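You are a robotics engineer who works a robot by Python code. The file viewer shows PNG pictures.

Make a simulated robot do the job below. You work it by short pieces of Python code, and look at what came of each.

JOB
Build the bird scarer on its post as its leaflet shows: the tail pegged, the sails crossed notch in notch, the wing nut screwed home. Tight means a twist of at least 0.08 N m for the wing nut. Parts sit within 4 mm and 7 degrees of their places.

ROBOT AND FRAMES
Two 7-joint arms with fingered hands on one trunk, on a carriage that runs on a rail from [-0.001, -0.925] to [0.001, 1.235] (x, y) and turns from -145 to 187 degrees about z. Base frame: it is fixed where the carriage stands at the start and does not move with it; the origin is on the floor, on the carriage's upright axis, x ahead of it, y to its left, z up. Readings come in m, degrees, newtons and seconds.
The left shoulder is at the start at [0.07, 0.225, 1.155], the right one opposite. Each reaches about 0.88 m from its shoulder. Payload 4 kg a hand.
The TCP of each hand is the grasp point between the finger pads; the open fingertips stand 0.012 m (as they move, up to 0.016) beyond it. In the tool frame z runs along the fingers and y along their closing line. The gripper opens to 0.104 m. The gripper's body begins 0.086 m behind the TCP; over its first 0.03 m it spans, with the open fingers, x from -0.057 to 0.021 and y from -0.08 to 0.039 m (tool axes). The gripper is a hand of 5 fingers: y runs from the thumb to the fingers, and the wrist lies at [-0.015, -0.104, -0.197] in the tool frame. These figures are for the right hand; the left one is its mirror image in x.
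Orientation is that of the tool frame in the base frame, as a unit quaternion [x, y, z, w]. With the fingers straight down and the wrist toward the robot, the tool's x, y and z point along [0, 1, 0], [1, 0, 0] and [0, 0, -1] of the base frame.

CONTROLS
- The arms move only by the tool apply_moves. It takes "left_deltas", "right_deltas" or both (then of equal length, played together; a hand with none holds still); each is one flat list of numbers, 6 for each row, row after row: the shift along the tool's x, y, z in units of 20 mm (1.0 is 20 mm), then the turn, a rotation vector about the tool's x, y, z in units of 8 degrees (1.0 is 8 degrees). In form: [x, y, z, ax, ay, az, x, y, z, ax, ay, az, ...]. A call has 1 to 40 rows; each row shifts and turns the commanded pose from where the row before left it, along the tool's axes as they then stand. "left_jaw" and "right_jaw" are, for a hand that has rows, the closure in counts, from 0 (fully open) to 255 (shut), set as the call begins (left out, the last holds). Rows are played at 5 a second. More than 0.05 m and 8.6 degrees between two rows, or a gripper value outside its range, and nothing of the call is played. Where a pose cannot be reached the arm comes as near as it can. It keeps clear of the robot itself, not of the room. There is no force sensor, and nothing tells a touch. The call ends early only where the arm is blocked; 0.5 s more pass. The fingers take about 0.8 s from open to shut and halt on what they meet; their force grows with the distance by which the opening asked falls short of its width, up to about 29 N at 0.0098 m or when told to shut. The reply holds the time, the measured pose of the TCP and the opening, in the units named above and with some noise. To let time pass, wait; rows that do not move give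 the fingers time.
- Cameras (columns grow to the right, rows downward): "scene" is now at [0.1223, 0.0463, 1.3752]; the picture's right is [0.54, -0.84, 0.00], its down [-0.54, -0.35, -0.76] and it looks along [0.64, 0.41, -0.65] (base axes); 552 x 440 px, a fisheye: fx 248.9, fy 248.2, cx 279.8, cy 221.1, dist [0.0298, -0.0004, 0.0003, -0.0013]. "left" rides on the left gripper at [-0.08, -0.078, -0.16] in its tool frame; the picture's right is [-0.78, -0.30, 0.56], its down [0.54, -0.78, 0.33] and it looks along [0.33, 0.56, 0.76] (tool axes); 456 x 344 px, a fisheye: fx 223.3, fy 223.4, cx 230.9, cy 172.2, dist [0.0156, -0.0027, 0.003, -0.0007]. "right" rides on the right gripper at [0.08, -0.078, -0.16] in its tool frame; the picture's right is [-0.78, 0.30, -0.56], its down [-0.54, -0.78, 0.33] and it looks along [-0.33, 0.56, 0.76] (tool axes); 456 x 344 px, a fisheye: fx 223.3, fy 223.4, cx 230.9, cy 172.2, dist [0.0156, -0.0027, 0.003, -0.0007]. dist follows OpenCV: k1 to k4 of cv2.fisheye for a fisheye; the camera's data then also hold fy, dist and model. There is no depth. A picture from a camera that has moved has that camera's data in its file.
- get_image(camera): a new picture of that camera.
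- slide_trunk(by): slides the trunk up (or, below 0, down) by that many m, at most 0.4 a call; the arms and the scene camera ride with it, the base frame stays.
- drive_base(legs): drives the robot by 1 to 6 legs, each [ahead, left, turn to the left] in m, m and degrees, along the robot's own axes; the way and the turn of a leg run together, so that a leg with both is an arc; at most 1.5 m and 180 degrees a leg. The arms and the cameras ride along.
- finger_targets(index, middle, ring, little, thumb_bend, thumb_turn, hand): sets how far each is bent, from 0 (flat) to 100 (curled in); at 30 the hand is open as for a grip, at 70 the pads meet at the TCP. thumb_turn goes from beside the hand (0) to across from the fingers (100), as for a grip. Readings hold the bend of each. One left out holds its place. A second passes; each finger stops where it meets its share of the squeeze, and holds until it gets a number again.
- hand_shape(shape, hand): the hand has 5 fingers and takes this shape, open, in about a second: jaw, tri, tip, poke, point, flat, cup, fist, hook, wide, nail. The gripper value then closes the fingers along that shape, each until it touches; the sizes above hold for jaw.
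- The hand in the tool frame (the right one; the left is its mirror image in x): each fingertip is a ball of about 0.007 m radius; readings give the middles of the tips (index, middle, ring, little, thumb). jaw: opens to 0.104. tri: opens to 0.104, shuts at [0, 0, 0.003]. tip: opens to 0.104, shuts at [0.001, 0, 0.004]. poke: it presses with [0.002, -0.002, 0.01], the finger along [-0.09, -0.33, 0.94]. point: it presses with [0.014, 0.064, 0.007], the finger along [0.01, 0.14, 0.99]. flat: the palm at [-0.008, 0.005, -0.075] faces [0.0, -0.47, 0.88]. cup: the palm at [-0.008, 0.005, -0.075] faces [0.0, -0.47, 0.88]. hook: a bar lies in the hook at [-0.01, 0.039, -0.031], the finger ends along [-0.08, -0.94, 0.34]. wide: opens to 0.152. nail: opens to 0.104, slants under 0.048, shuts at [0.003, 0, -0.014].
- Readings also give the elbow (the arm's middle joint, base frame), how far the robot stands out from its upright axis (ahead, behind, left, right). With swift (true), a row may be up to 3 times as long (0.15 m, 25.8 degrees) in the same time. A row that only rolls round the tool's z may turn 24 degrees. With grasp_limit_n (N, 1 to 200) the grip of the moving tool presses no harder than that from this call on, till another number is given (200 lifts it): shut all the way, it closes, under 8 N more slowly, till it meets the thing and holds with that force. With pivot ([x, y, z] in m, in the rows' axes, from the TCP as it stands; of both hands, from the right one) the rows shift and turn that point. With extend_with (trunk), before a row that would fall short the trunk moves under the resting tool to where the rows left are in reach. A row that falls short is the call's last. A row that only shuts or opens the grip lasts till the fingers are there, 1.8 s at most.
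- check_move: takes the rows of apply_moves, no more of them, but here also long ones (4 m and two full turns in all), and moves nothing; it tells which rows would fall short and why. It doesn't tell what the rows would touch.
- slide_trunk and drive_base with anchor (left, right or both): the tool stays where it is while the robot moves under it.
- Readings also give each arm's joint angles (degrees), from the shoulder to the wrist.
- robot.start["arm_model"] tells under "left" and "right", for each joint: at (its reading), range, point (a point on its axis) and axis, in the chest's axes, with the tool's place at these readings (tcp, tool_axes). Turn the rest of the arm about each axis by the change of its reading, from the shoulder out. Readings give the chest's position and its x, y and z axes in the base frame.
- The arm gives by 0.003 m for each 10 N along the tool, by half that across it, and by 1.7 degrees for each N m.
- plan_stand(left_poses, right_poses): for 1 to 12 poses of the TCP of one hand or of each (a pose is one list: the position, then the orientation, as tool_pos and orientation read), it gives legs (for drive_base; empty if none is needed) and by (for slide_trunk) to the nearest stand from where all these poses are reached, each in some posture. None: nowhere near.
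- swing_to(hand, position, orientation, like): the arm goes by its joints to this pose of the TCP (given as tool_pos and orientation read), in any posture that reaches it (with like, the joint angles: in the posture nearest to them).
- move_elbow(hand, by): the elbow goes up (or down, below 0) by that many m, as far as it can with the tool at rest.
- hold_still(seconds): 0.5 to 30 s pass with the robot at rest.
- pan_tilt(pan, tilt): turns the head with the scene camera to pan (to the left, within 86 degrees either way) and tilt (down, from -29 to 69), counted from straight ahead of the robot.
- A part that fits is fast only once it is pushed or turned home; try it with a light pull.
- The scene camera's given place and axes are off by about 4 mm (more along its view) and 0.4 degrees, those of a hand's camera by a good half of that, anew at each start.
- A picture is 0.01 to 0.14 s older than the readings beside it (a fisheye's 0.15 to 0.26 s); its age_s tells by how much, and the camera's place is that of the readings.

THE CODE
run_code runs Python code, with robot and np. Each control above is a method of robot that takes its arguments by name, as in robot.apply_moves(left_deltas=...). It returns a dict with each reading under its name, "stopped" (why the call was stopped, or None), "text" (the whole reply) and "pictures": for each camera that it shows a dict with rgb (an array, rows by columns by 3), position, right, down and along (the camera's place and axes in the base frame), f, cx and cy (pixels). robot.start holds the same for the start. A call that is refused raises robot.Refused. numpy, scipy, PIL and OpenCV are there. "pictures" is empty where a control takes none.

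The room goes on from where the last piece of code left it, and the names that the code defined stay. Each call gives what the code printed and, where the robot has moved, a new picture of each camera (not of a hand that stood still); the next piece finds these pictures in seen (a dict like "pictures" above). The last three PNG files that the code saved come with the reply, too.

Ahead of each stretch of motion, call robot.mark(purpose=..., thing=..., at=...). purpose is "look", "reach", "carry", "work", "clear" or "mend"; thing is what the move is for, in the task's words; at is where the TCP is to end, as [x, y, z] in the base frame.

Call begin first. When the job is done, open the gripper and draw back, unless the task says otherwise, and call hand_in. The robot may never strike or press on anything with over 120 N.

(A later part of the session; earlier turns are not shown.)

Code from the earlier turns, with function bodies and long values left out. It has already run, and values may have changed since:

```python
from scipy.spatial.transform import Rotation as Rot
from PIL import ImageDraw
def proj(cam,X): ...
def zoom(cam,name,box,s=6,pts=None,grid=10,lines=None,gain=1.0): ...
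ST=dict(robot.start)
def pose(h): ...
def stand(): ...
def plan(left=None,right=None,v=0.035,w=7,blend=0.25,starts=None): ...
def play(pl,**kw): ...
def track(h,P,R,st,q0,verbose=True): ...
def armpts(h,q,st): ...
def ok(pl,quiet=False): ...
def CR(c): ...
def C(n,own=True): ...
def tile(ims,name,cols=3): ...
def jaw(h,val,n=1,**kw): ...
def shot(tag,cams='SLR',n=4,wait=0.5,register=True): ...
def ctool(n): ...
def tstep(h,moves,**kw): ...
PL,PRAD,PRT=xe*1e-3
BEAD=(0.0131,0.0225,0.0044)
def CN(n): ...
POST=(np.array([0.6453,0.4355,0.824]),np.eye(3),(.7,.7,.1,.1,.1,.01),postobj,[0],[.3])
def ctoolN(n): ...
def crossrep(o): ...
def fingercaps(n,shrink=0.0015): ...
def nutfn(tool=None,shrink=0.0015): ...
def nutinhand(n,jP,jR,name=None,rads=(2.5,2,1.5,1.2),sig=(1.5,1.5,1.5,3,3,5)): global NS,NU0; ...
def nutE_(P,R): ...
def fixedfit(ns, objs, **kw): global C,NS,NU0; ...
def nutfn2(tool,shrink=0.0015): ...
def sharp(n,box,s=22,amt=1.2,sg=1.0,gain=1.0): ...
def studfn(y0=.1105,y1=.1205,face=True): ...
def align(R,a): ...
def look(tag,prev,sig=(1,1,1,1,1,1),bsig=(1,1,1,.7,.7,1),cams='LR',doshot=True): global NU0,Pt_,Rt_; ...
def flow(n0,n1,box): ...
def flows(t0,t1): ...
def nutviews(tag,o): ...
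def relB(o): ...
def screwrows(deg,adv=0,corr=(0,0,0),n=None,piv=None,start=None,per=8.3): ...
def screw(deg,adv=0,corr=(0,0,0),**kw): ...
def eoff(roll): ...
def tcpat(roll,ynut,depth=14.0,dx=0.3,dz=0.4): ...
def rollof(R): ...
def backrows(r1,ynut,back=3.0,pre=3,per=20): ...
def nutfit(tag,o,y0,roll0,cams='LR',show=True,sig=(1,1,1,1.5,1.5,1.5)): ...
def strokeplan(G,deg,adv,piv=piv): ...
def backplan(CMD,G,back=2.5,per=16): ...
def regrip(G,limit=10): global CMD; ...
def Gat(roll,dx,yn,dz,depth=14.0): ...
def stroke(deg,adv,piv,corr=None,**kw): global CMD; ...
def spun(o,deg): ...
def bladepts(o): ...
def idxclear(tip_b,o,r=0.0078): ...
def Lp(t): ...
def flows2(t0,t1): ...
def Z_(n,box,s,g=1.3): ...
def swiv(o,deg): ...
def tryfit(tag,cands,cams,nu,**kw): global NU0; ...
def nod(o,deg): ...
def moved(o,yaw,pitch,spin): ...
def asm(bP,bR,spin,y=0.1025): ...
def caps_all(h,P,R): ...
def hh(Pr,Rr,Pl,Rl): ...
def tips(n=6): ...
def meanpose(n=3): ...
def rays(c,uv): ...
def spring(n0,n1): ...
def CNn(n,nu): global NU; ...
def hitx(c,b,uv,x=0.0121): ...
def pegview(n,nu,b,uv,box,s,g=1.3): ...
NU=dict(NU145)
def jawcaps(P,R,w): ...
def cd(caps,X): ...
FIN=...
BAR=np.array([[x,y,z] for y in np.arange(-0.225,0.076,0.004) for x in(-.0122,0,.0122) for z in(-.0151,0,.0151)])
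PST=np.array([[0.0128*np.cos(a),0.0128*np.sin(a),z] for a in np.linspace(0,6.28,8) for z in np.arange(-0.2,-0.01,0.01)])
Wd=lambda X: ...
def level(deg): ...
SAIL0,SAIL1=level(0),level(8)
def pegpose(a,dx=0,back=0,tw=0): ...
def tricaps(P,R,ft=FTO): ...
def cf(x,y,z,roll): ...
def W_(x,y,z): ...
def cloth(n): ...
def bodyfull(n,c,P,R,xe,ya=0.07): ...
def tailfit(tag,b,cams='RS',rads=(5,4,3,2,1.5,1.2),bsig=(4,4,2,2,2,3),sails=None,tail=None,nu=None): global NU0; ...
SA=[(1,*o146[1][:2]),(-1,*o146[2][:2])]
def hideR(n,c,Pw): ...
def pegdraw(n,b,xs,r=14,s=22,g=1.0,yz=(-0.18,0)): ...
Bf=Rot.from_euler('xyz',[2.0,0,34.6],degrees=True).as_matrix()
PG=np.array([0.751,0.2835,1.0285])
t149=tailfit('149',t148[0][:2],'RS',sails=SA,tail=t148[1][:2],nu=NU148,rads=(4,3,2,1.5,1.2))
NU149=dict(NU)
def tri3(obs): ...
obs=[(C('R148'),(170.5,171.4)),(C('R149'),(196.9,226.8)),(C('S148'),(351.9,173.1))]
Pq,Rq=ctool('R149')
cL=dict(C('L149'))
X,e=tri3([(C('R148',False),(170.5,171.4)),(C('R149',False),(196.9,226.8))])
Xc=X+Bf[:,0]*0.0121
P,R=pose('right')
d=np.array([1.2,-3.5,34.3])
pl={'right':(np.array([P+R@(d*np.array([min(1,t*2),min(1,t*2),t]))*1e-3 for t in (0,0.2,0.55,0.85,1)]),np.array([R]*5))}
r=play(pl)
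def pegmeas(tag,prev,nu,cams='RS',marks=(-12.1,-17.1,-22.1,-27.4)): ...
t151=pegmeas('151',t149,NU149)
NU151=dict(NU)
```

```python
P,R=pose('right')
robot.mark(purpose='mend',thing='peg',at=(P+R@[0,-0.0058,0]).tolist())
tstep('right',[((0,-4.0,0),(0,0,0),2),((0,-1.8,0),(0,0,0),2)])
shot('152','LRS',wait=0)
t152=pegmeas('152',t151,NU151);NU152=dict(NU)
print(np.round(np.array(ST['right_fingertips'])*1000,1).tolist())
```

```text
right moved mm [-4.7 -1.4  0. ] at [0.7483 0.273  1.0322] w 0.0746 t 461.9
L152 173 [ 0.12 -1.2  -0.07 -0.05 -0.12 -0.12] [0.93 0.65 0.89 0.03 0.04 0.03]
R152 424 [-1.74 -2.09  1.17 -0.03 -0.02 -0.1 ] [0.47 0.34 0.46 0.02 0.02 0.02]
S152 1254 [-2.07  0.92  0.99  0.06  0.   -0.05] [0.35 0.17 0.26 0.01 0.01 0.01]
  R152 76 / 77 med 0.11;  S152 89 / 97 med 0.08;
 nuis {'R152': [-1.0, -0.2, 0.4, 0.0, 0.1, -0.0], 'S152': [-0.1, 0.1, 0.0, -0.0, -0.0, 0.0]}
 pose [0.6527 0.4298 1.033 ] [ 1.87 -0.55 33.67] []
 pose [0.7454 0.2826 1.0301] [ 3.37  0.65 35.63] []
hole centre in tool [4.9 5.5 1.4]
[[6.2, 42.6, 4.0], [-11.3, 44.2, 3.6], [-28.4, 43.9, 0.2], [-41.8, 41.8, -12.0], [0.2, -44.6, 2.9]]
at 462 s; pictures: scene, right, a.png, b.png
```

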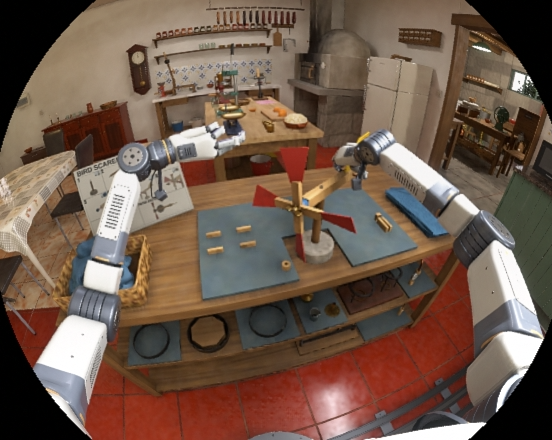

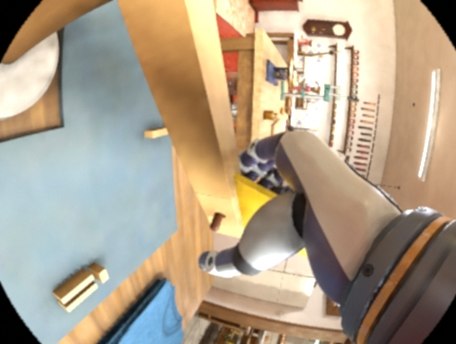

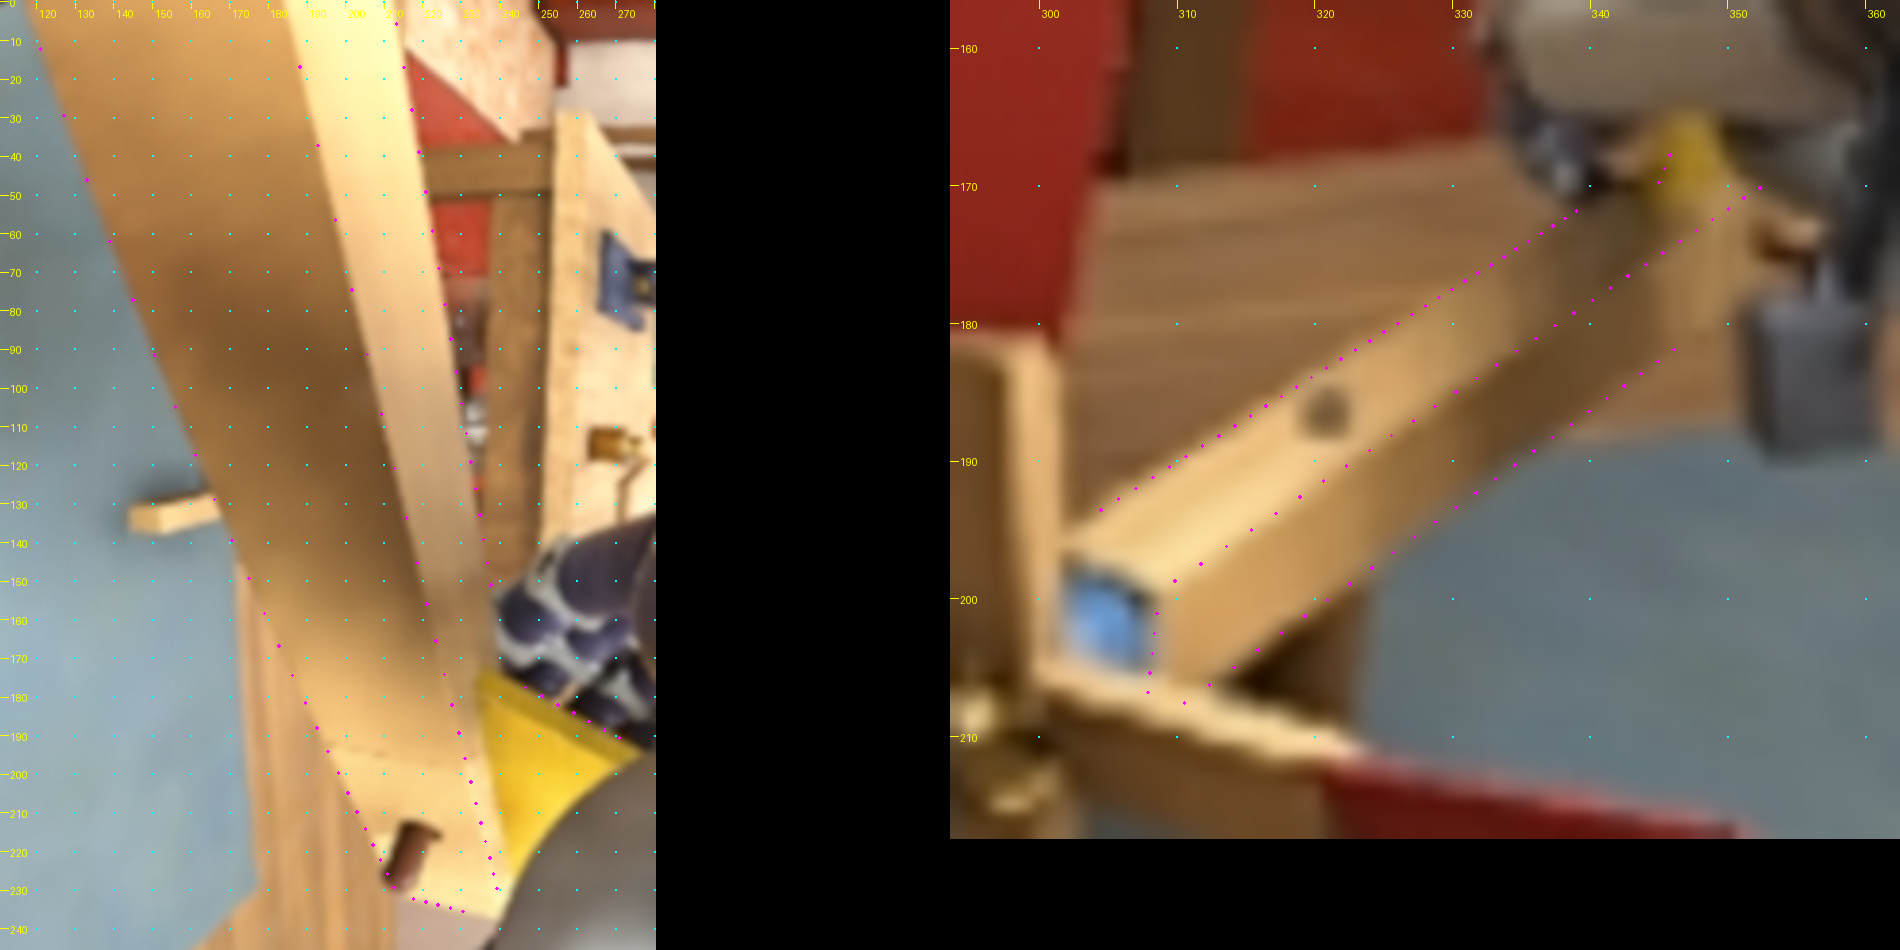

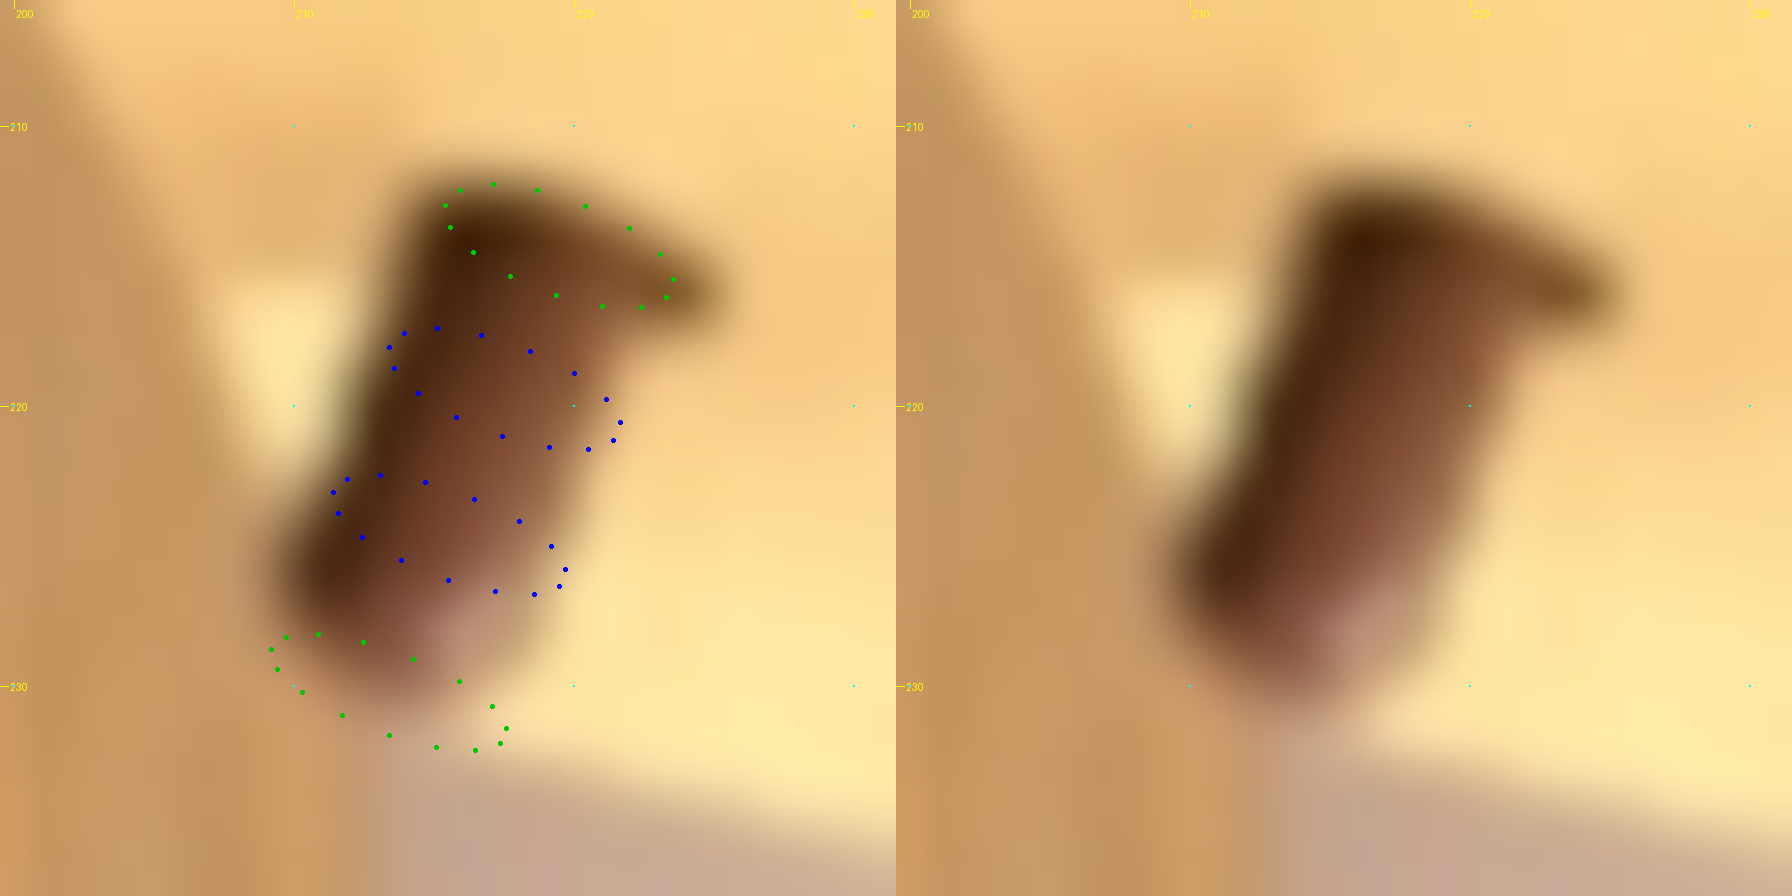

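```python
P,R=pose('right')
robot.mark(purpose='mend',thing='peg',at=(P+R@[0,-0.0026,0]).tolist())
tstep('right',[((0,-2.6,0),(0,0,0),2)])
shot('153','LRS',wait=0)
t153=pegmeas('153',t152,NU152);NU153=dict(NU)
```

```text
right moved mm [-3.2 -2.2  0.3] at [0.7451 0.2708 1.0325] w 0.0746 t 463.1
L153 192 [-0.58 -1.47 -0.67 -0.04 -0.07 -0.12] [0.91 0.54 0.92 0.03 0.04 0.03]
R153 412 [-1.46 -3.24 -0.31  0.03  0.03 -0.08] [0.45 0.34 0.46 0.02 0.02 0.02]
S153 1187 [-1.7   0.8   1.01  0.07  0.01 -0.05] [0.32 0.17 0.27 0.01 0.01 0.01]
  R153 68 / 76 med 0.16;  S153 89 / 102 med 0.07;
 nuis {'R153': [0.4, -1.5, 0.8, 0.0, -0.0, -0.0], 'S153': [-0.1, 0.2, -0.0, -0.0, 0.0, 0.0]}
 pose [0.6528 0.4291 1.0333] [ 2.17 -0.47 33.32] []
 pose [0.7448 0.2823 1.0307] [ 3.94 -0.02 35.6 ] []
hole centre in tool [4.  7.1 3.2]
at 463 s; pictures: scene, a.png, b.png
```

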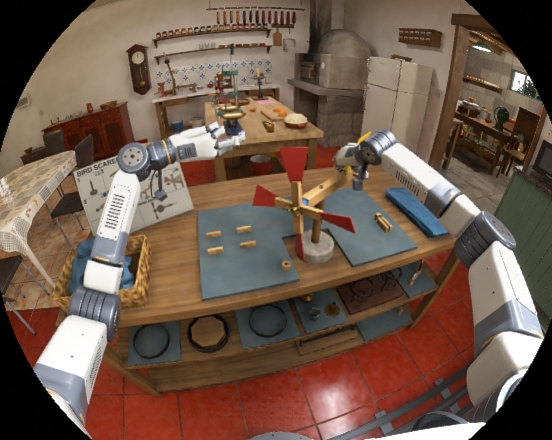

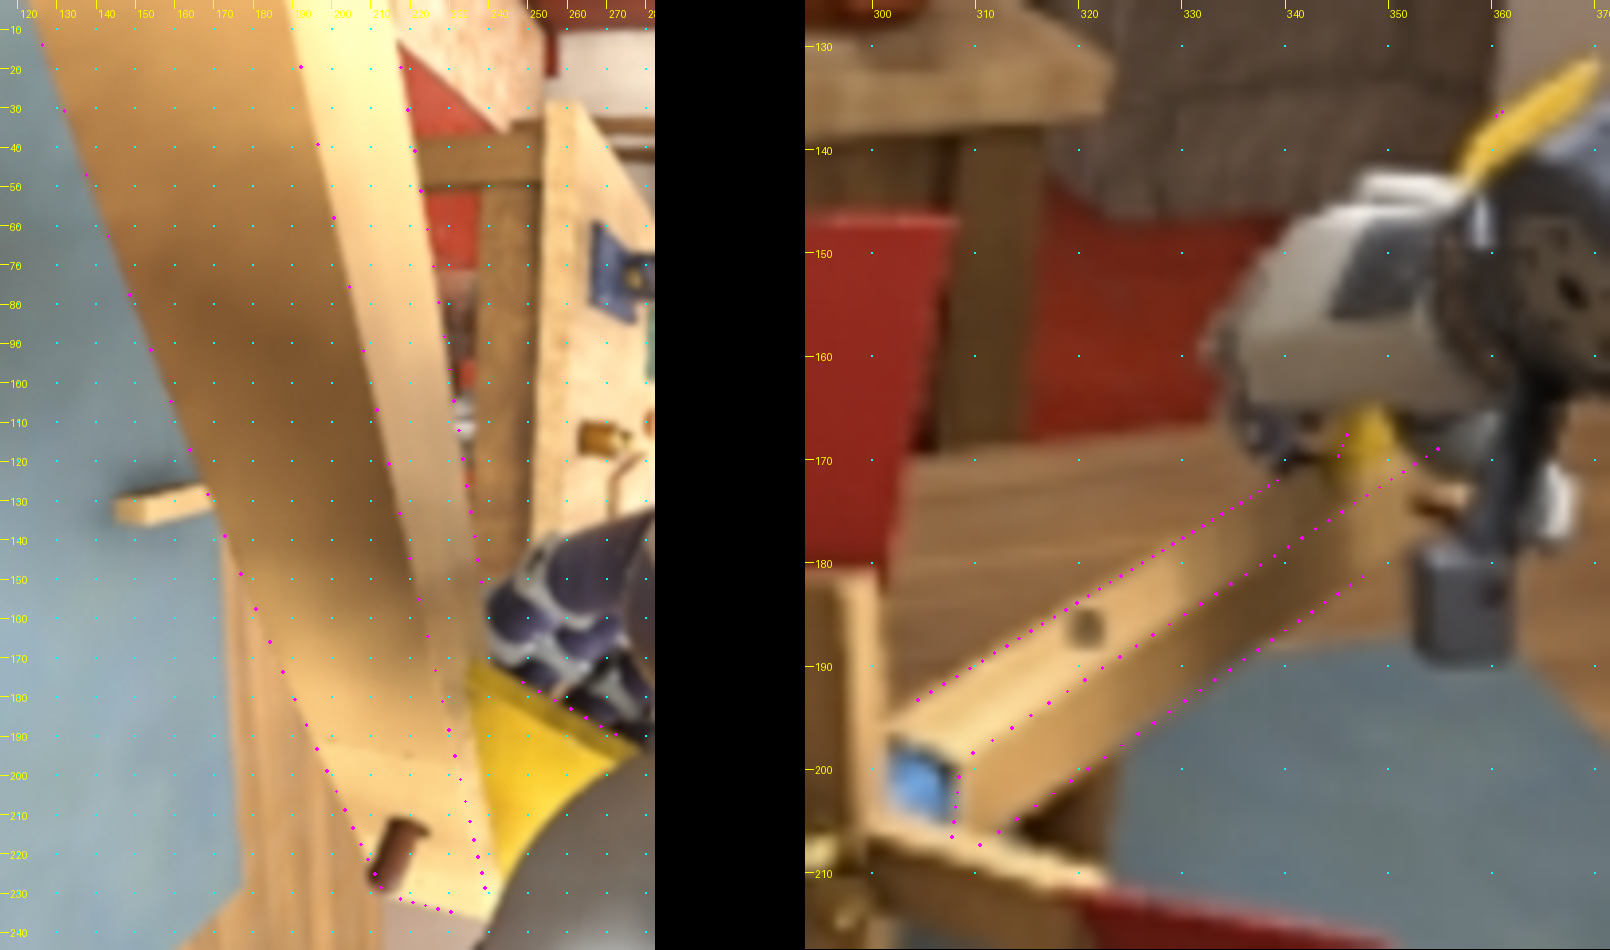

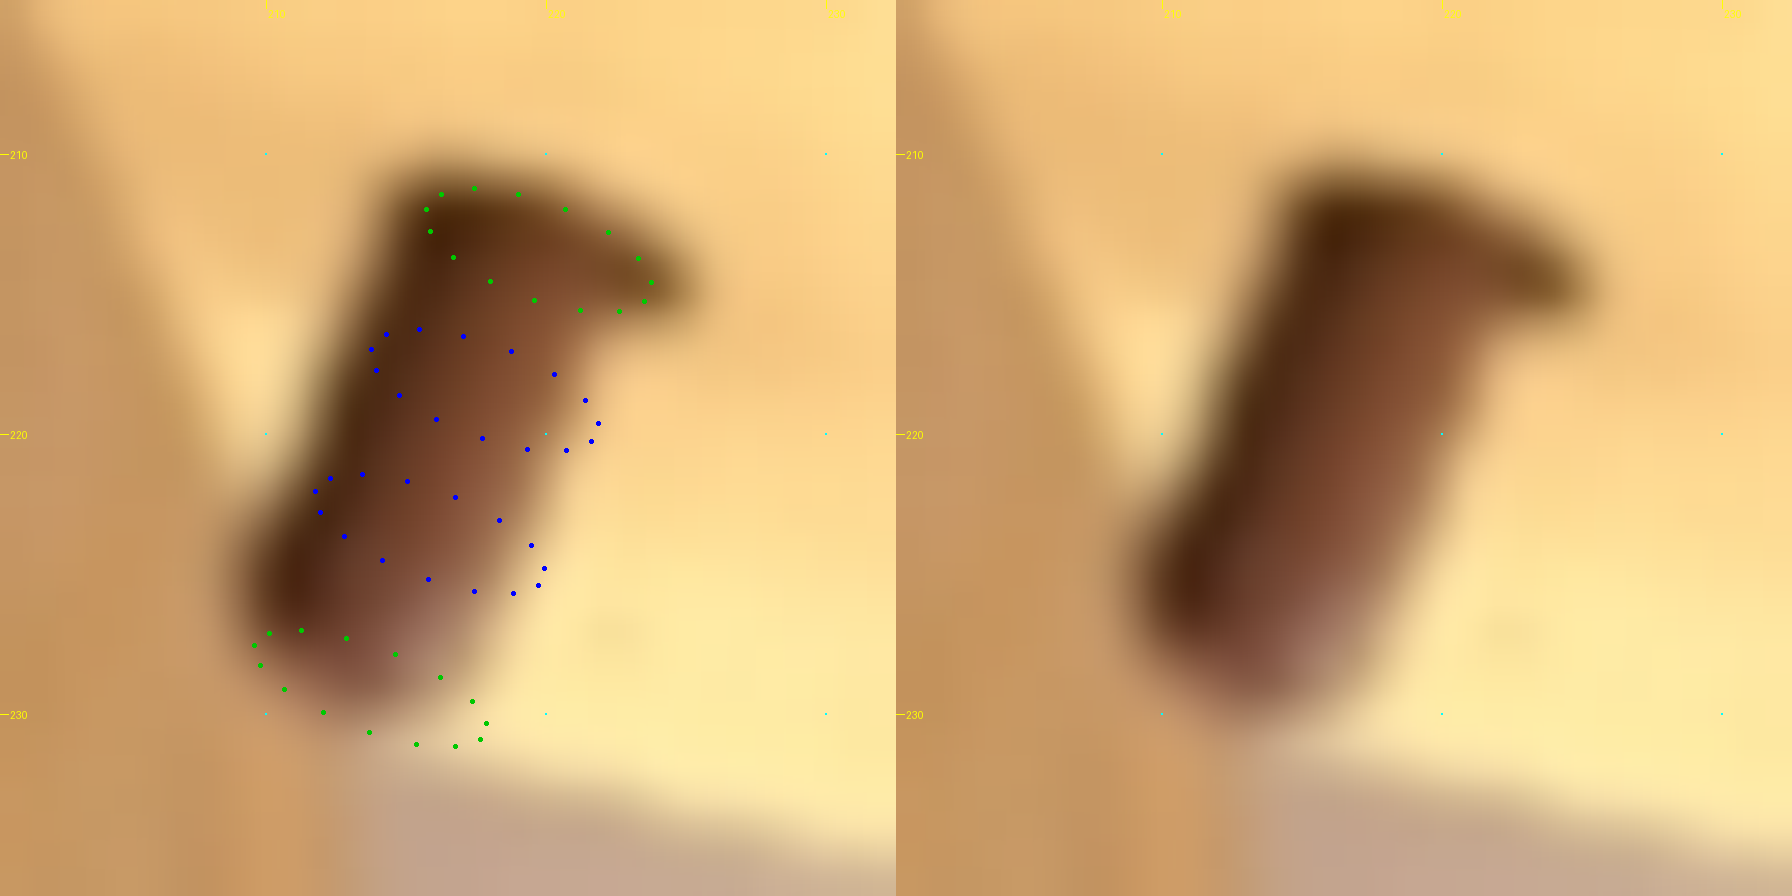

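```python
P,R=pose('right');b=t153[0];Bf=b[1].copy();O=b[0].copy();ub=Bf[:,1].copy();ALL=np.r_[SAIL1,Wd(FIN),Wd(BAR),Wd(PST)]
Pt_,Rt_=ctoolN('R153');off=P-Pt_
Pe=np.array([0.57,0.255,1.185])
pl=plan(right=[(P+R@[0,0.005,-0.025],R),(P+R@[0,0.002,-0.095],R),(Pe,R)],v=0.028)
pl['right']=(np.r_[[P,P+R@[0,0.002,0]],pl['right'][0][1:]+0],np.r_[[R,R],pl['right'][1][1:]])
print(ok(pl));qs,e=track('right',*pl['right'],stand(),ST['right_joint angles'])
cl_=[(cd(jawcaps(p_-off,r_,0.104),ALL),cd([(armpts('right',q_,stand())[3],armpts('right',q_,stand())[5],.05)],ALL)) for p_,r_,q_ in zip(*pl['right'],qs)];print(cl_)
assert min(c_[0] for c_ in cl_)>=10 and ok(pl,True)
robot.mark(purpose='clear',thing='peg',at=Pe.tolist())
r=play(pl,right_jaw=0);print(r['stopped'])
shot('154','SLR',wait=1.0)
tile([zoom(C(k+'154'),None,{'R':(20,0,300,240),'L':(150,0,400,160),'S':(235,115,395,275)}[k],{'R':3.4,'L':3.8,'S':5.1}[k],gain=1.0) for k in 'SRL'],'c.png',2)
```

```text
right 13 rows ok
True
[(16, 121), (17, 120), (21, 114), (31, 103), (40, 93), (48, 89), (54, 101), (54, 121), (63, 143), (78, 166), (97, 190), (118, 214), (135, 233), (144, 243)]
right at [0.5698 0.2565 1.1868] err mm [-0.2  1.5  1.8] deg [ 0. -0. -0.] w 0.0954 q [ 92.  63. -61. 100.  65. -75. -24.]
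None
S154 1255 [-2.    0.93  0.9   0.07  0.01 -0.05] [0.33 0.17 0.26 0.01 0.01 0.01]
L154 223 [ 0.2  -1.36 -0.15 -0.08 -0.07 -0.11] [0.86 0.49 0.91 0.03 0.04 0.03]
R154 762 [-1.12 -2.95 -0.33 -0.03  0.08 -0.1 ] [0.29 0.22 0.33 0.01 0.01 0.01]
at 474 s; pictures: scene, right, c.png
```

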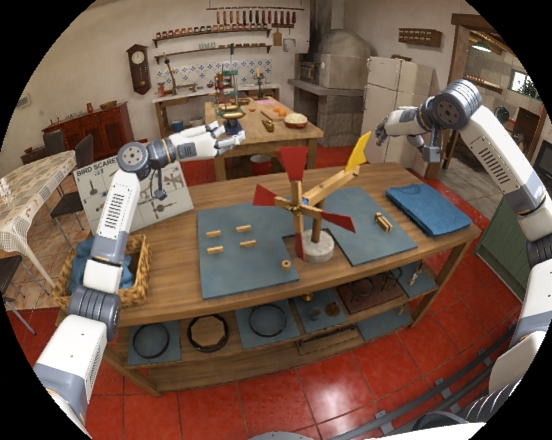

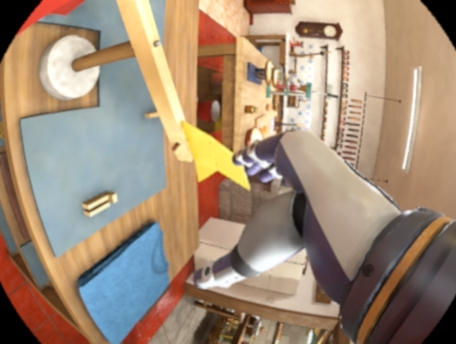

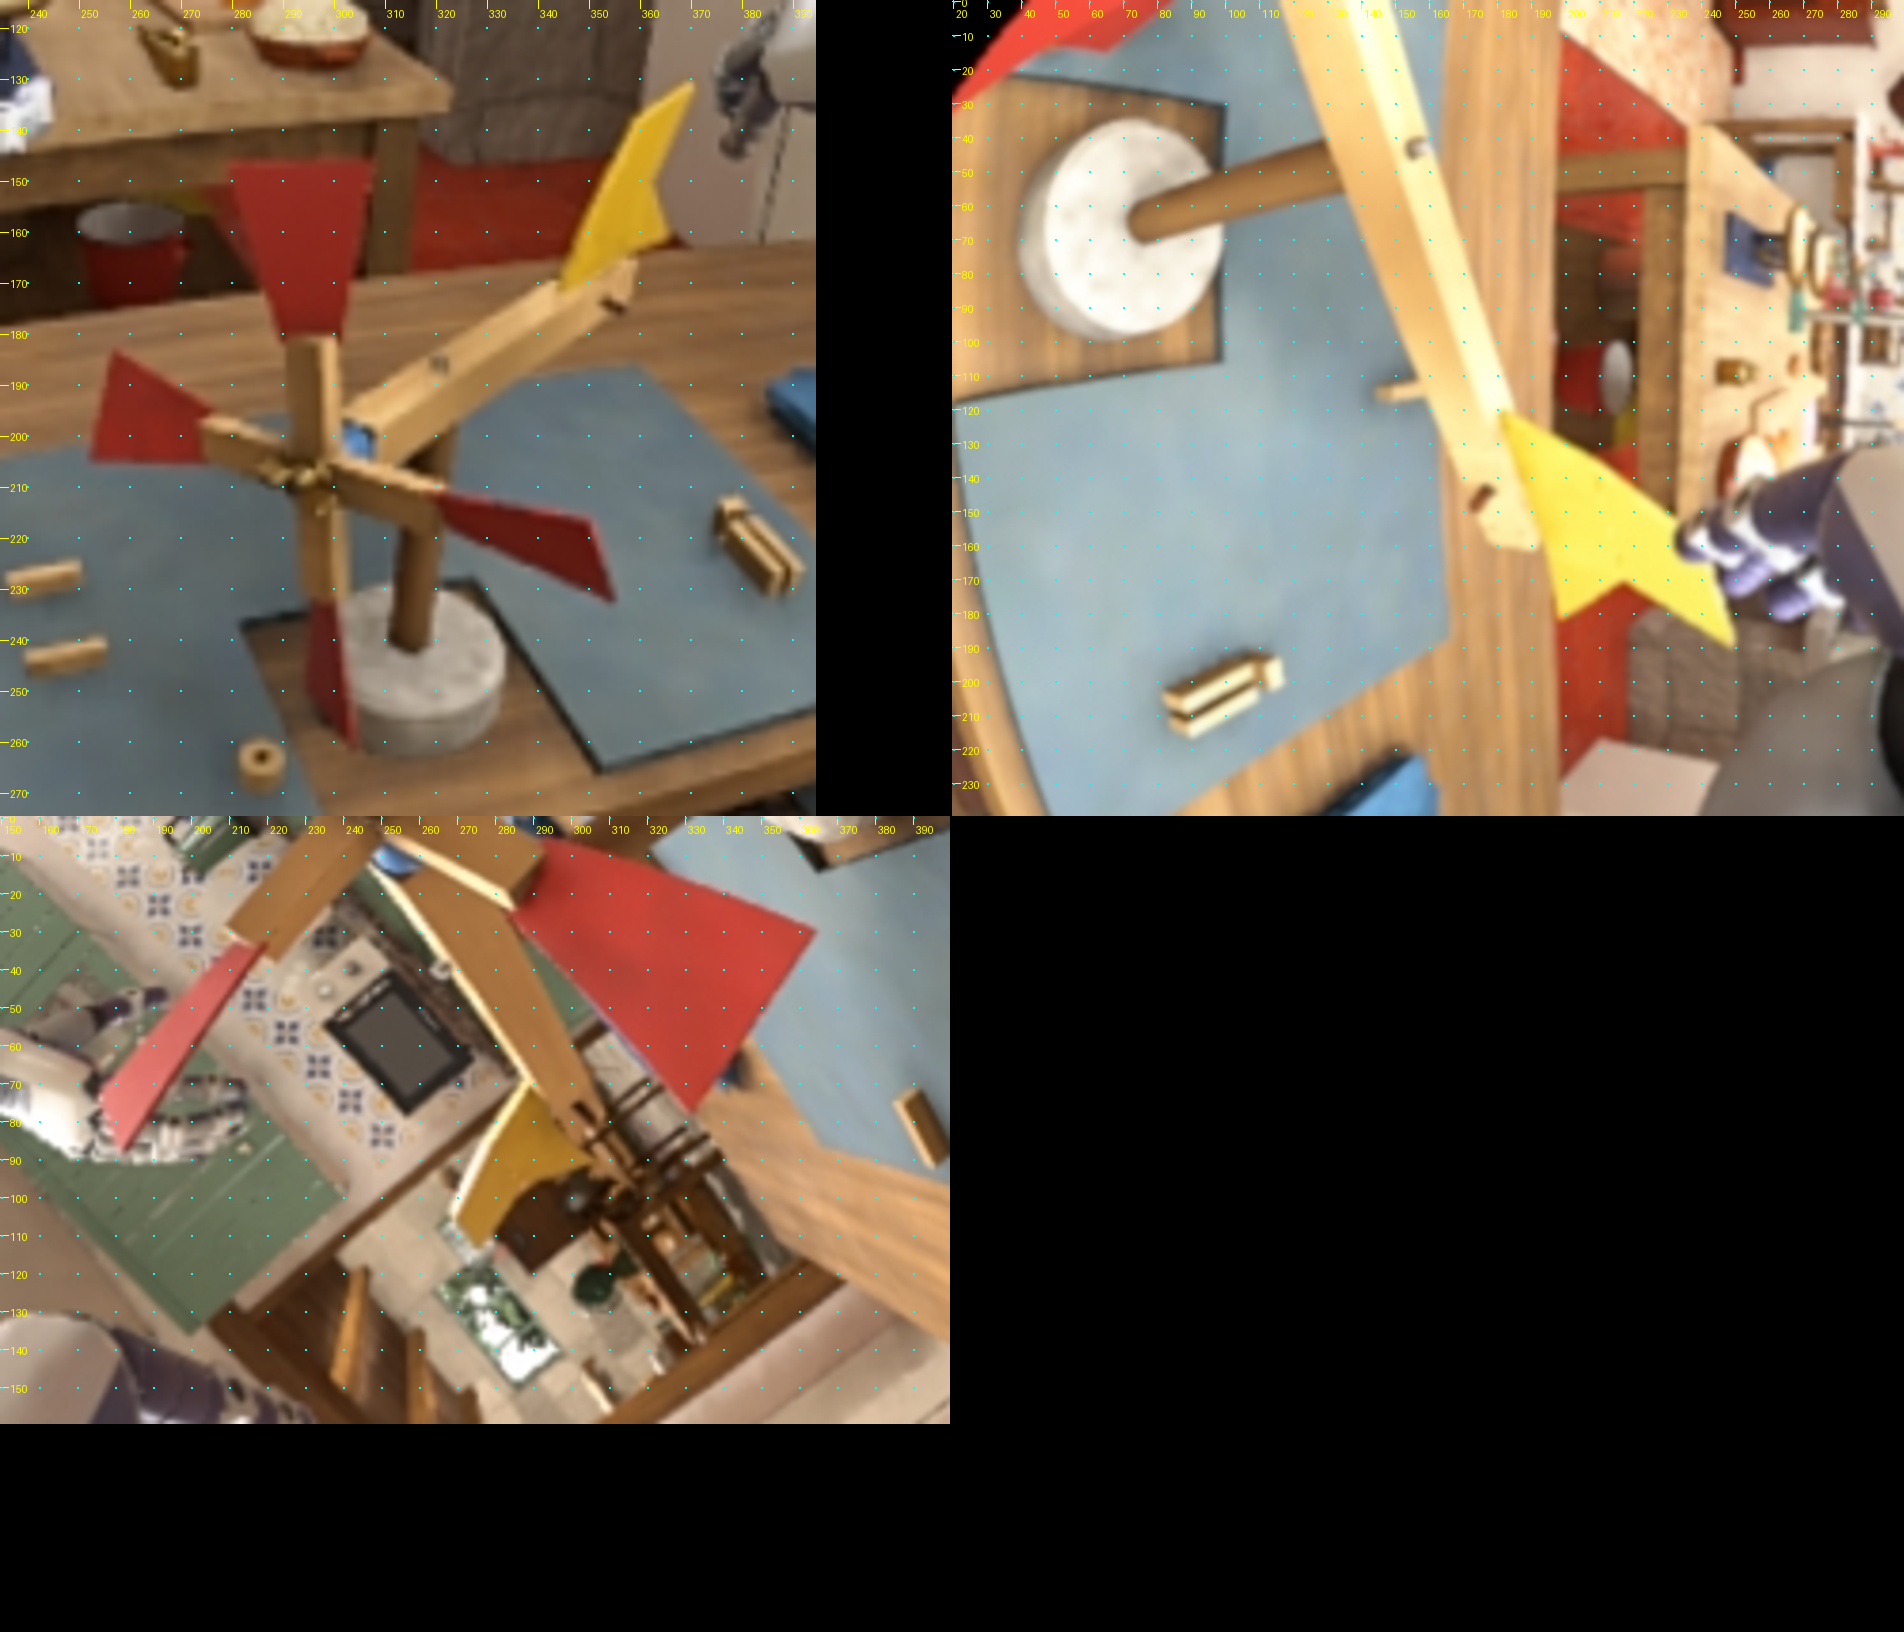

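```python
shot('155','SLR',wait=6.0)
print(ST['right_gripper_width'],ST['left_gripper_width'])
for k,box in (('R',(165,135,190,160)),('S',(345,165,362,182)),('S',(250,140,360,262)),('L',(170,10,370,130))): print(k,flow(k+'154',k+'155',box))
t155=tailfit('155',t153[0][:2],'RSL',sails=SA,tail=(t153[0][0]+t153[0][1]@[0,-.178,0],t153[0][1]),nu=None,rads=(4,3,2,1.5,1.2),bsig=(2,2,2,1.5,1.5,1.5));NU155=dict(NU);b=t155[0]
print('tail in body',np.round(b[1].T@(t155[1][0]-b[0])*1000,1),np.round(Rot.from_matrix(b[1].T@t155[1][1]).as_rotvec(degrees=True),1))
tile([pegdraw('R155',b,(-12.1,-27.4),14,22),pegdraw('S155',b,(-12.1,-27.4,27.4),14,22),pegdraw('L155',b,(12.1,27.4),14,22,1.3)],'b.png',3)
```

```text
S155 1240 [-2.3   0.93  1.09  0.07  0.02 -0.05] [0.33 0.18 0.27 0.01 0.01 0.01]
L155 186 [ 0.05 -1.15 -0.07 -0.04 -0.08 -0.1 ] [0.94 0.67 0.92 0.03 0.04 0.03]
R155 765 [-0.69 -2.84 -0.29 -0.03  0.06 -0.08] [0.27 0.22 0.28 0.01 0.01 0.01]
0.0954 0.1028
R [ 0.13 -0.09]
S [-0.02 -0.02]
S [-0.01 -0.01]
L [-0.01 -0.  ]
  R155 152 / 165 med 0.11;  S155 179 / 186 med 0.09;  L155 162 / 164 med 0.22;
 nuis {'R155': [-1.9, 0.2, 1.2, 0.1, -0.1, -0.1], 'S155': [0.1, 0.5, -0.0, -0.0, -0.0, 0.0], 'L155': [-0.8, -2.8, 1.3, -0.1, 0.4, 0.2]}
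 pose [0.6511 0.4302 1.0339] [ 2.02 -0.27 33.36] []
 pose [0.7495 0.2808 1.0291] [ 3.38 -0.49 33.61] []
tail in body [   0.1 -178.9    1.5] [ 1.4 -0.2  0.3]
at 490 s; pictures: scene, a.png, b.png
```

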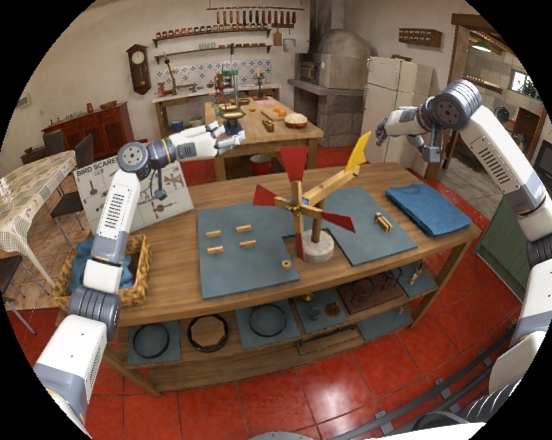

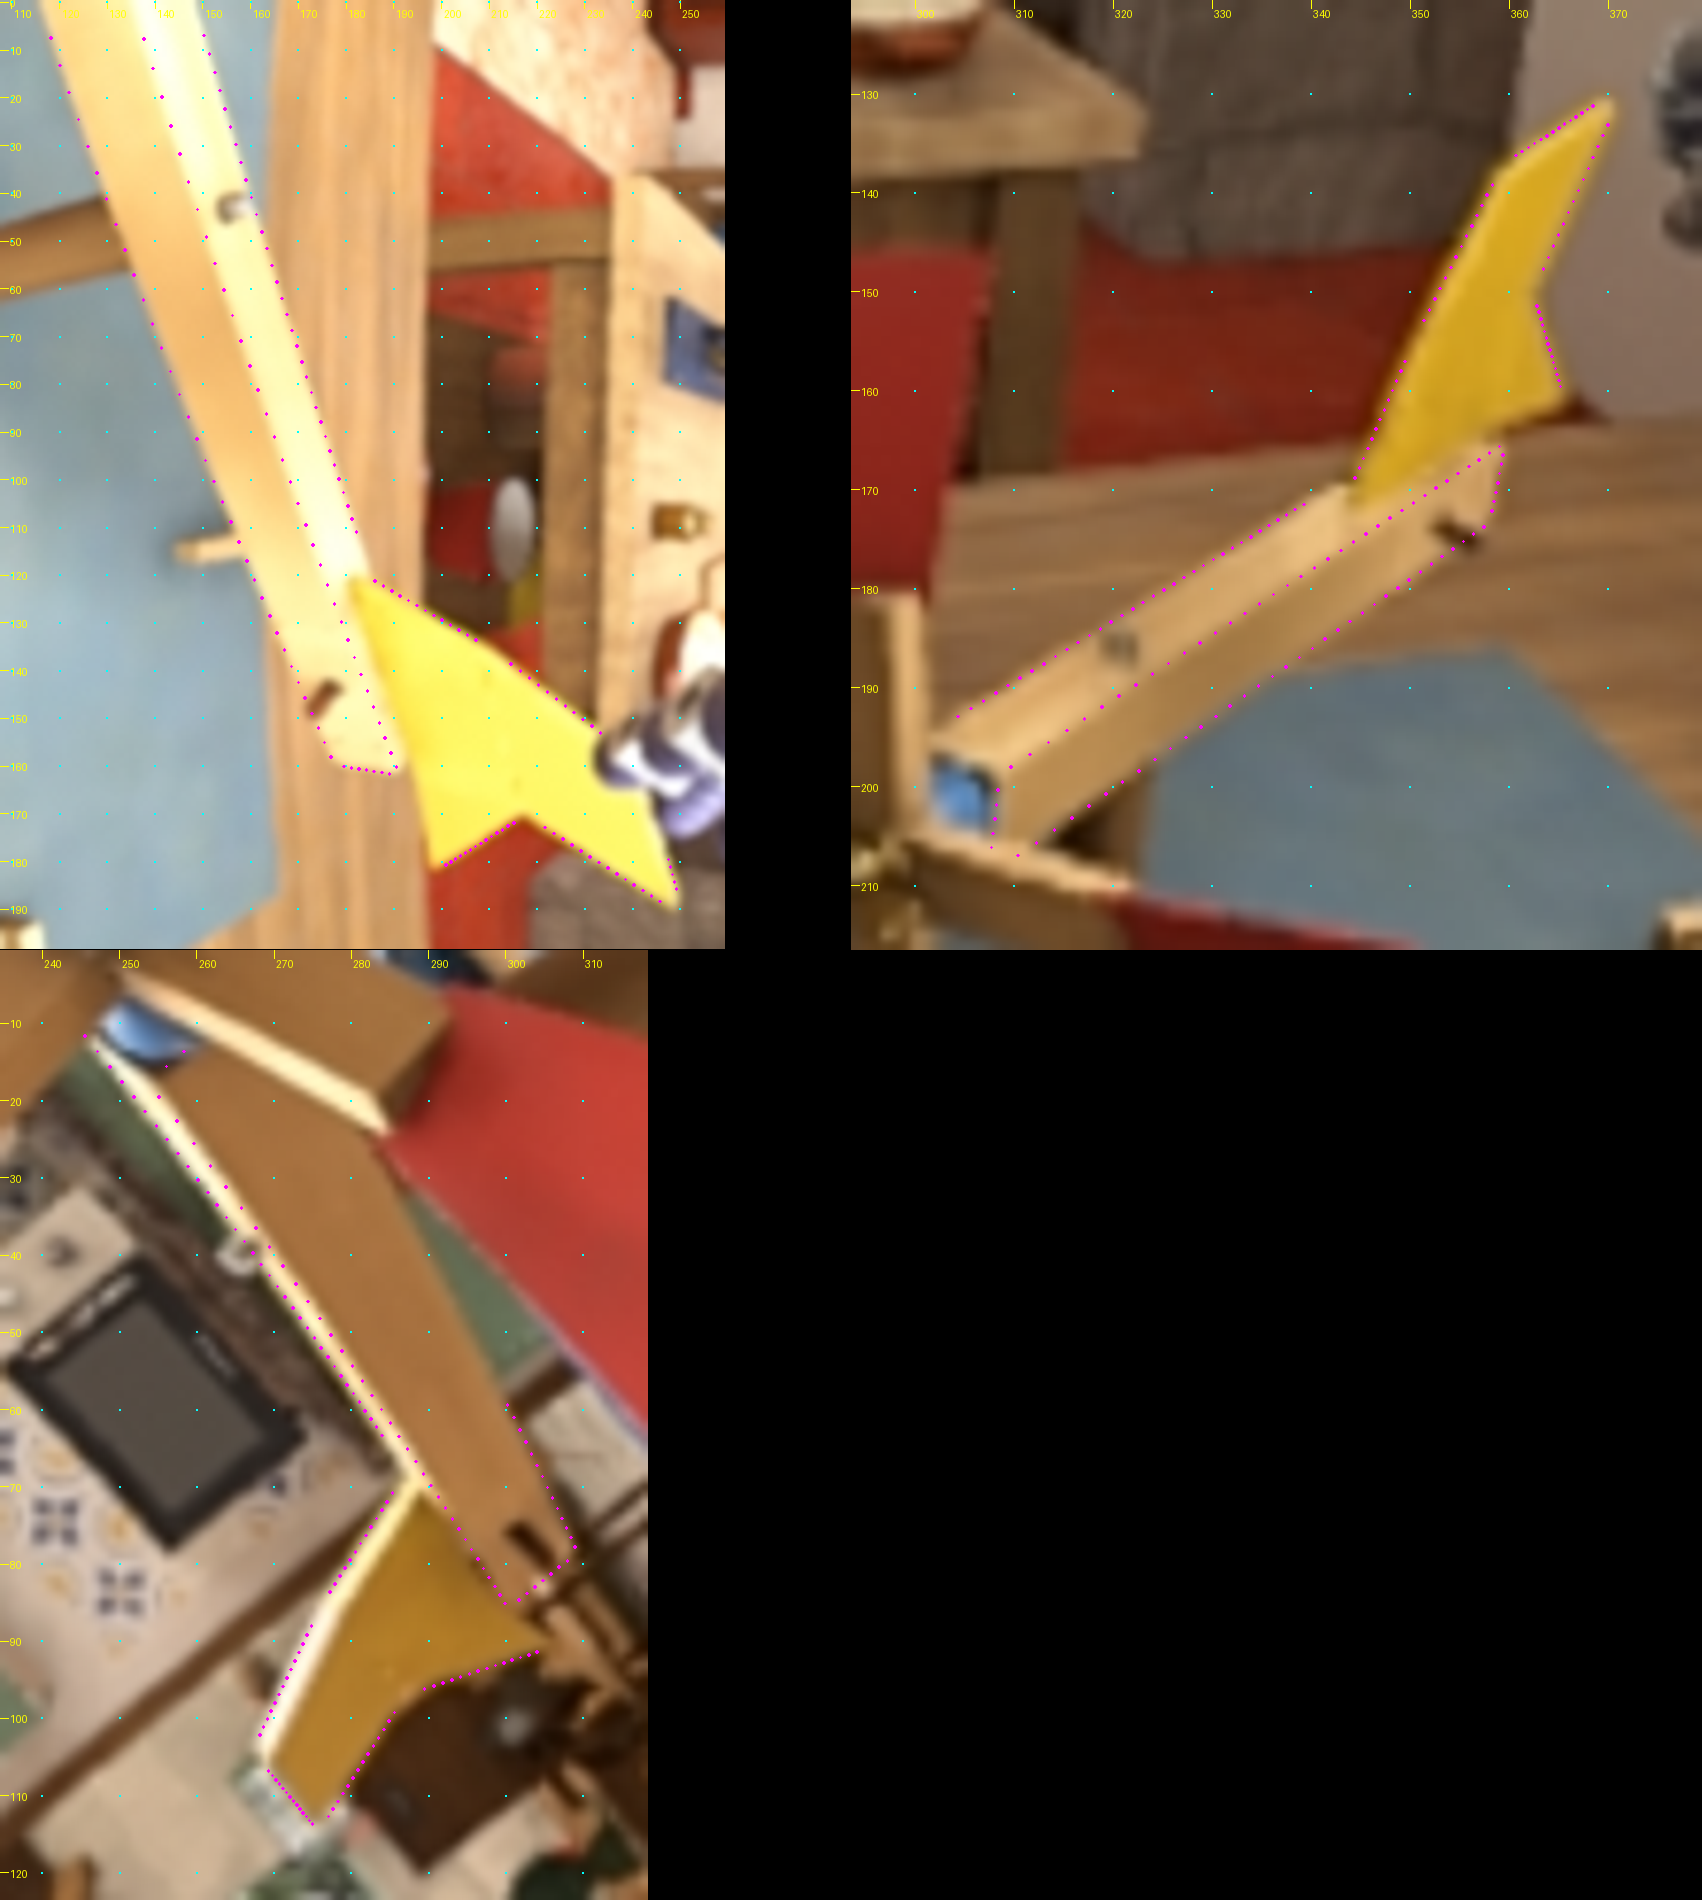

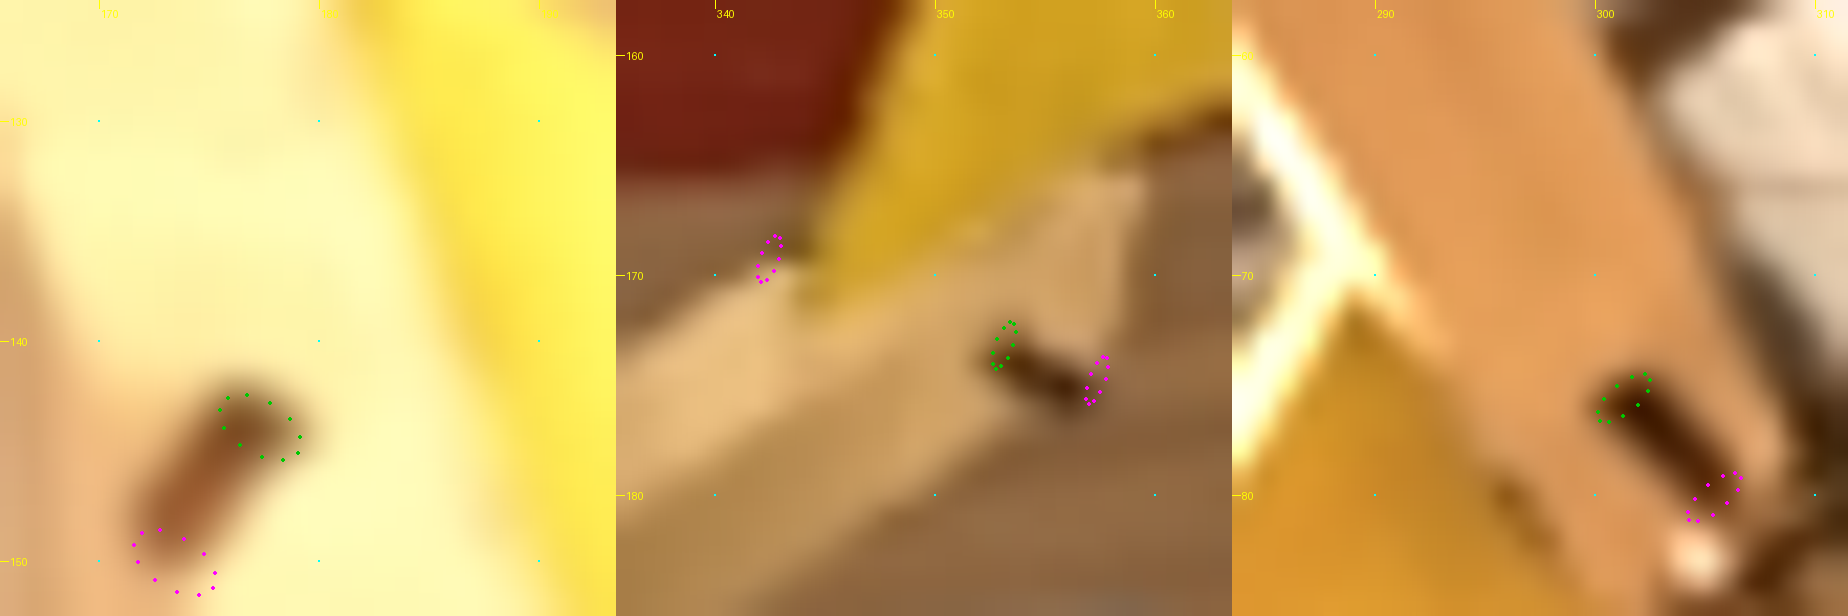

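```python
POSTold=POST;POST=(np.array([b[0][0],b[0][1],0.824]),POST[1],(3,3,0.1,0.5,0.5,0.01))+tuple(POST[3:])
pre=asm(b[0],b[1],3.0,y=0.1015)
oF=tryfit('155',[pre,spun(pre,0.7),spun(pre,-0.7)],'SL',NU155,rads=(3,2,1.5,1.2),sig=(2,2,2,2,2,2),bsig=(.3,.3,.3,.3,.3,.3));crossrep(oF)
print('post moved mm',np.round((oF[3][0]-POSTold[0])*1000,1),'body over post mm',np.round((oF[0][0]-oF[3][0])*1000,1))
print('BEAD',BEAD)
tile([Z_('R147',(135,15,215,95),11,0.9),Z_('L147',(270,40,350,120),11,1.2),Z_('S155',(275,185,325,235),17.6,1.3),Z_('S147',(275,155,325,205),17.6,1.3)],'b.png',2)
```

```text
S155 390 / 398 med 0.18;  L155 156 / 192 med 0.29;
 nuis {'S155': [0.4, 2.2, -1.6, 0.0, 0.0, 0.1], 'L155': [1.7, -1.1, 4.6, 0.2, 0.2, 0.3]}
 pose [0.6513 0.4303 1.0337] [ 1.74  0.18 33.32] []
 pose [0.5924 0.5163 1.04  ] [-90.09   9.01  32.25] []
 pose [0.5929 0.5158 1.0399] [-76.76 -81.79  19.41] []
 pose [0.648  0.4295 0.824 ] [ 0.01 -0.18 -0.  ] [-0.]
sail 0 centre in body mm [ -1.95 104.32   3.09] normal lean x,z [ 1.05 -1.83] long axis deg -8.8 world -9.01
sail 1 centre in body mm [ -1.85 103.64   2.98] normal lean x,z [0.79 0.13] long axis deg 82.22 world 81.79
B in A frame mm [ 0.13  0.12 -0.67] cross angle -91.01 lean [-0.55 -1.9 ]
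post moved mm [ 2.7 -6.  -0. ] body over post mm [  3.3   0.9 209.7]
BEAD (0.0131, 0.0225, 0.0044)
at 490 s; pictures: a.png, b.png
```

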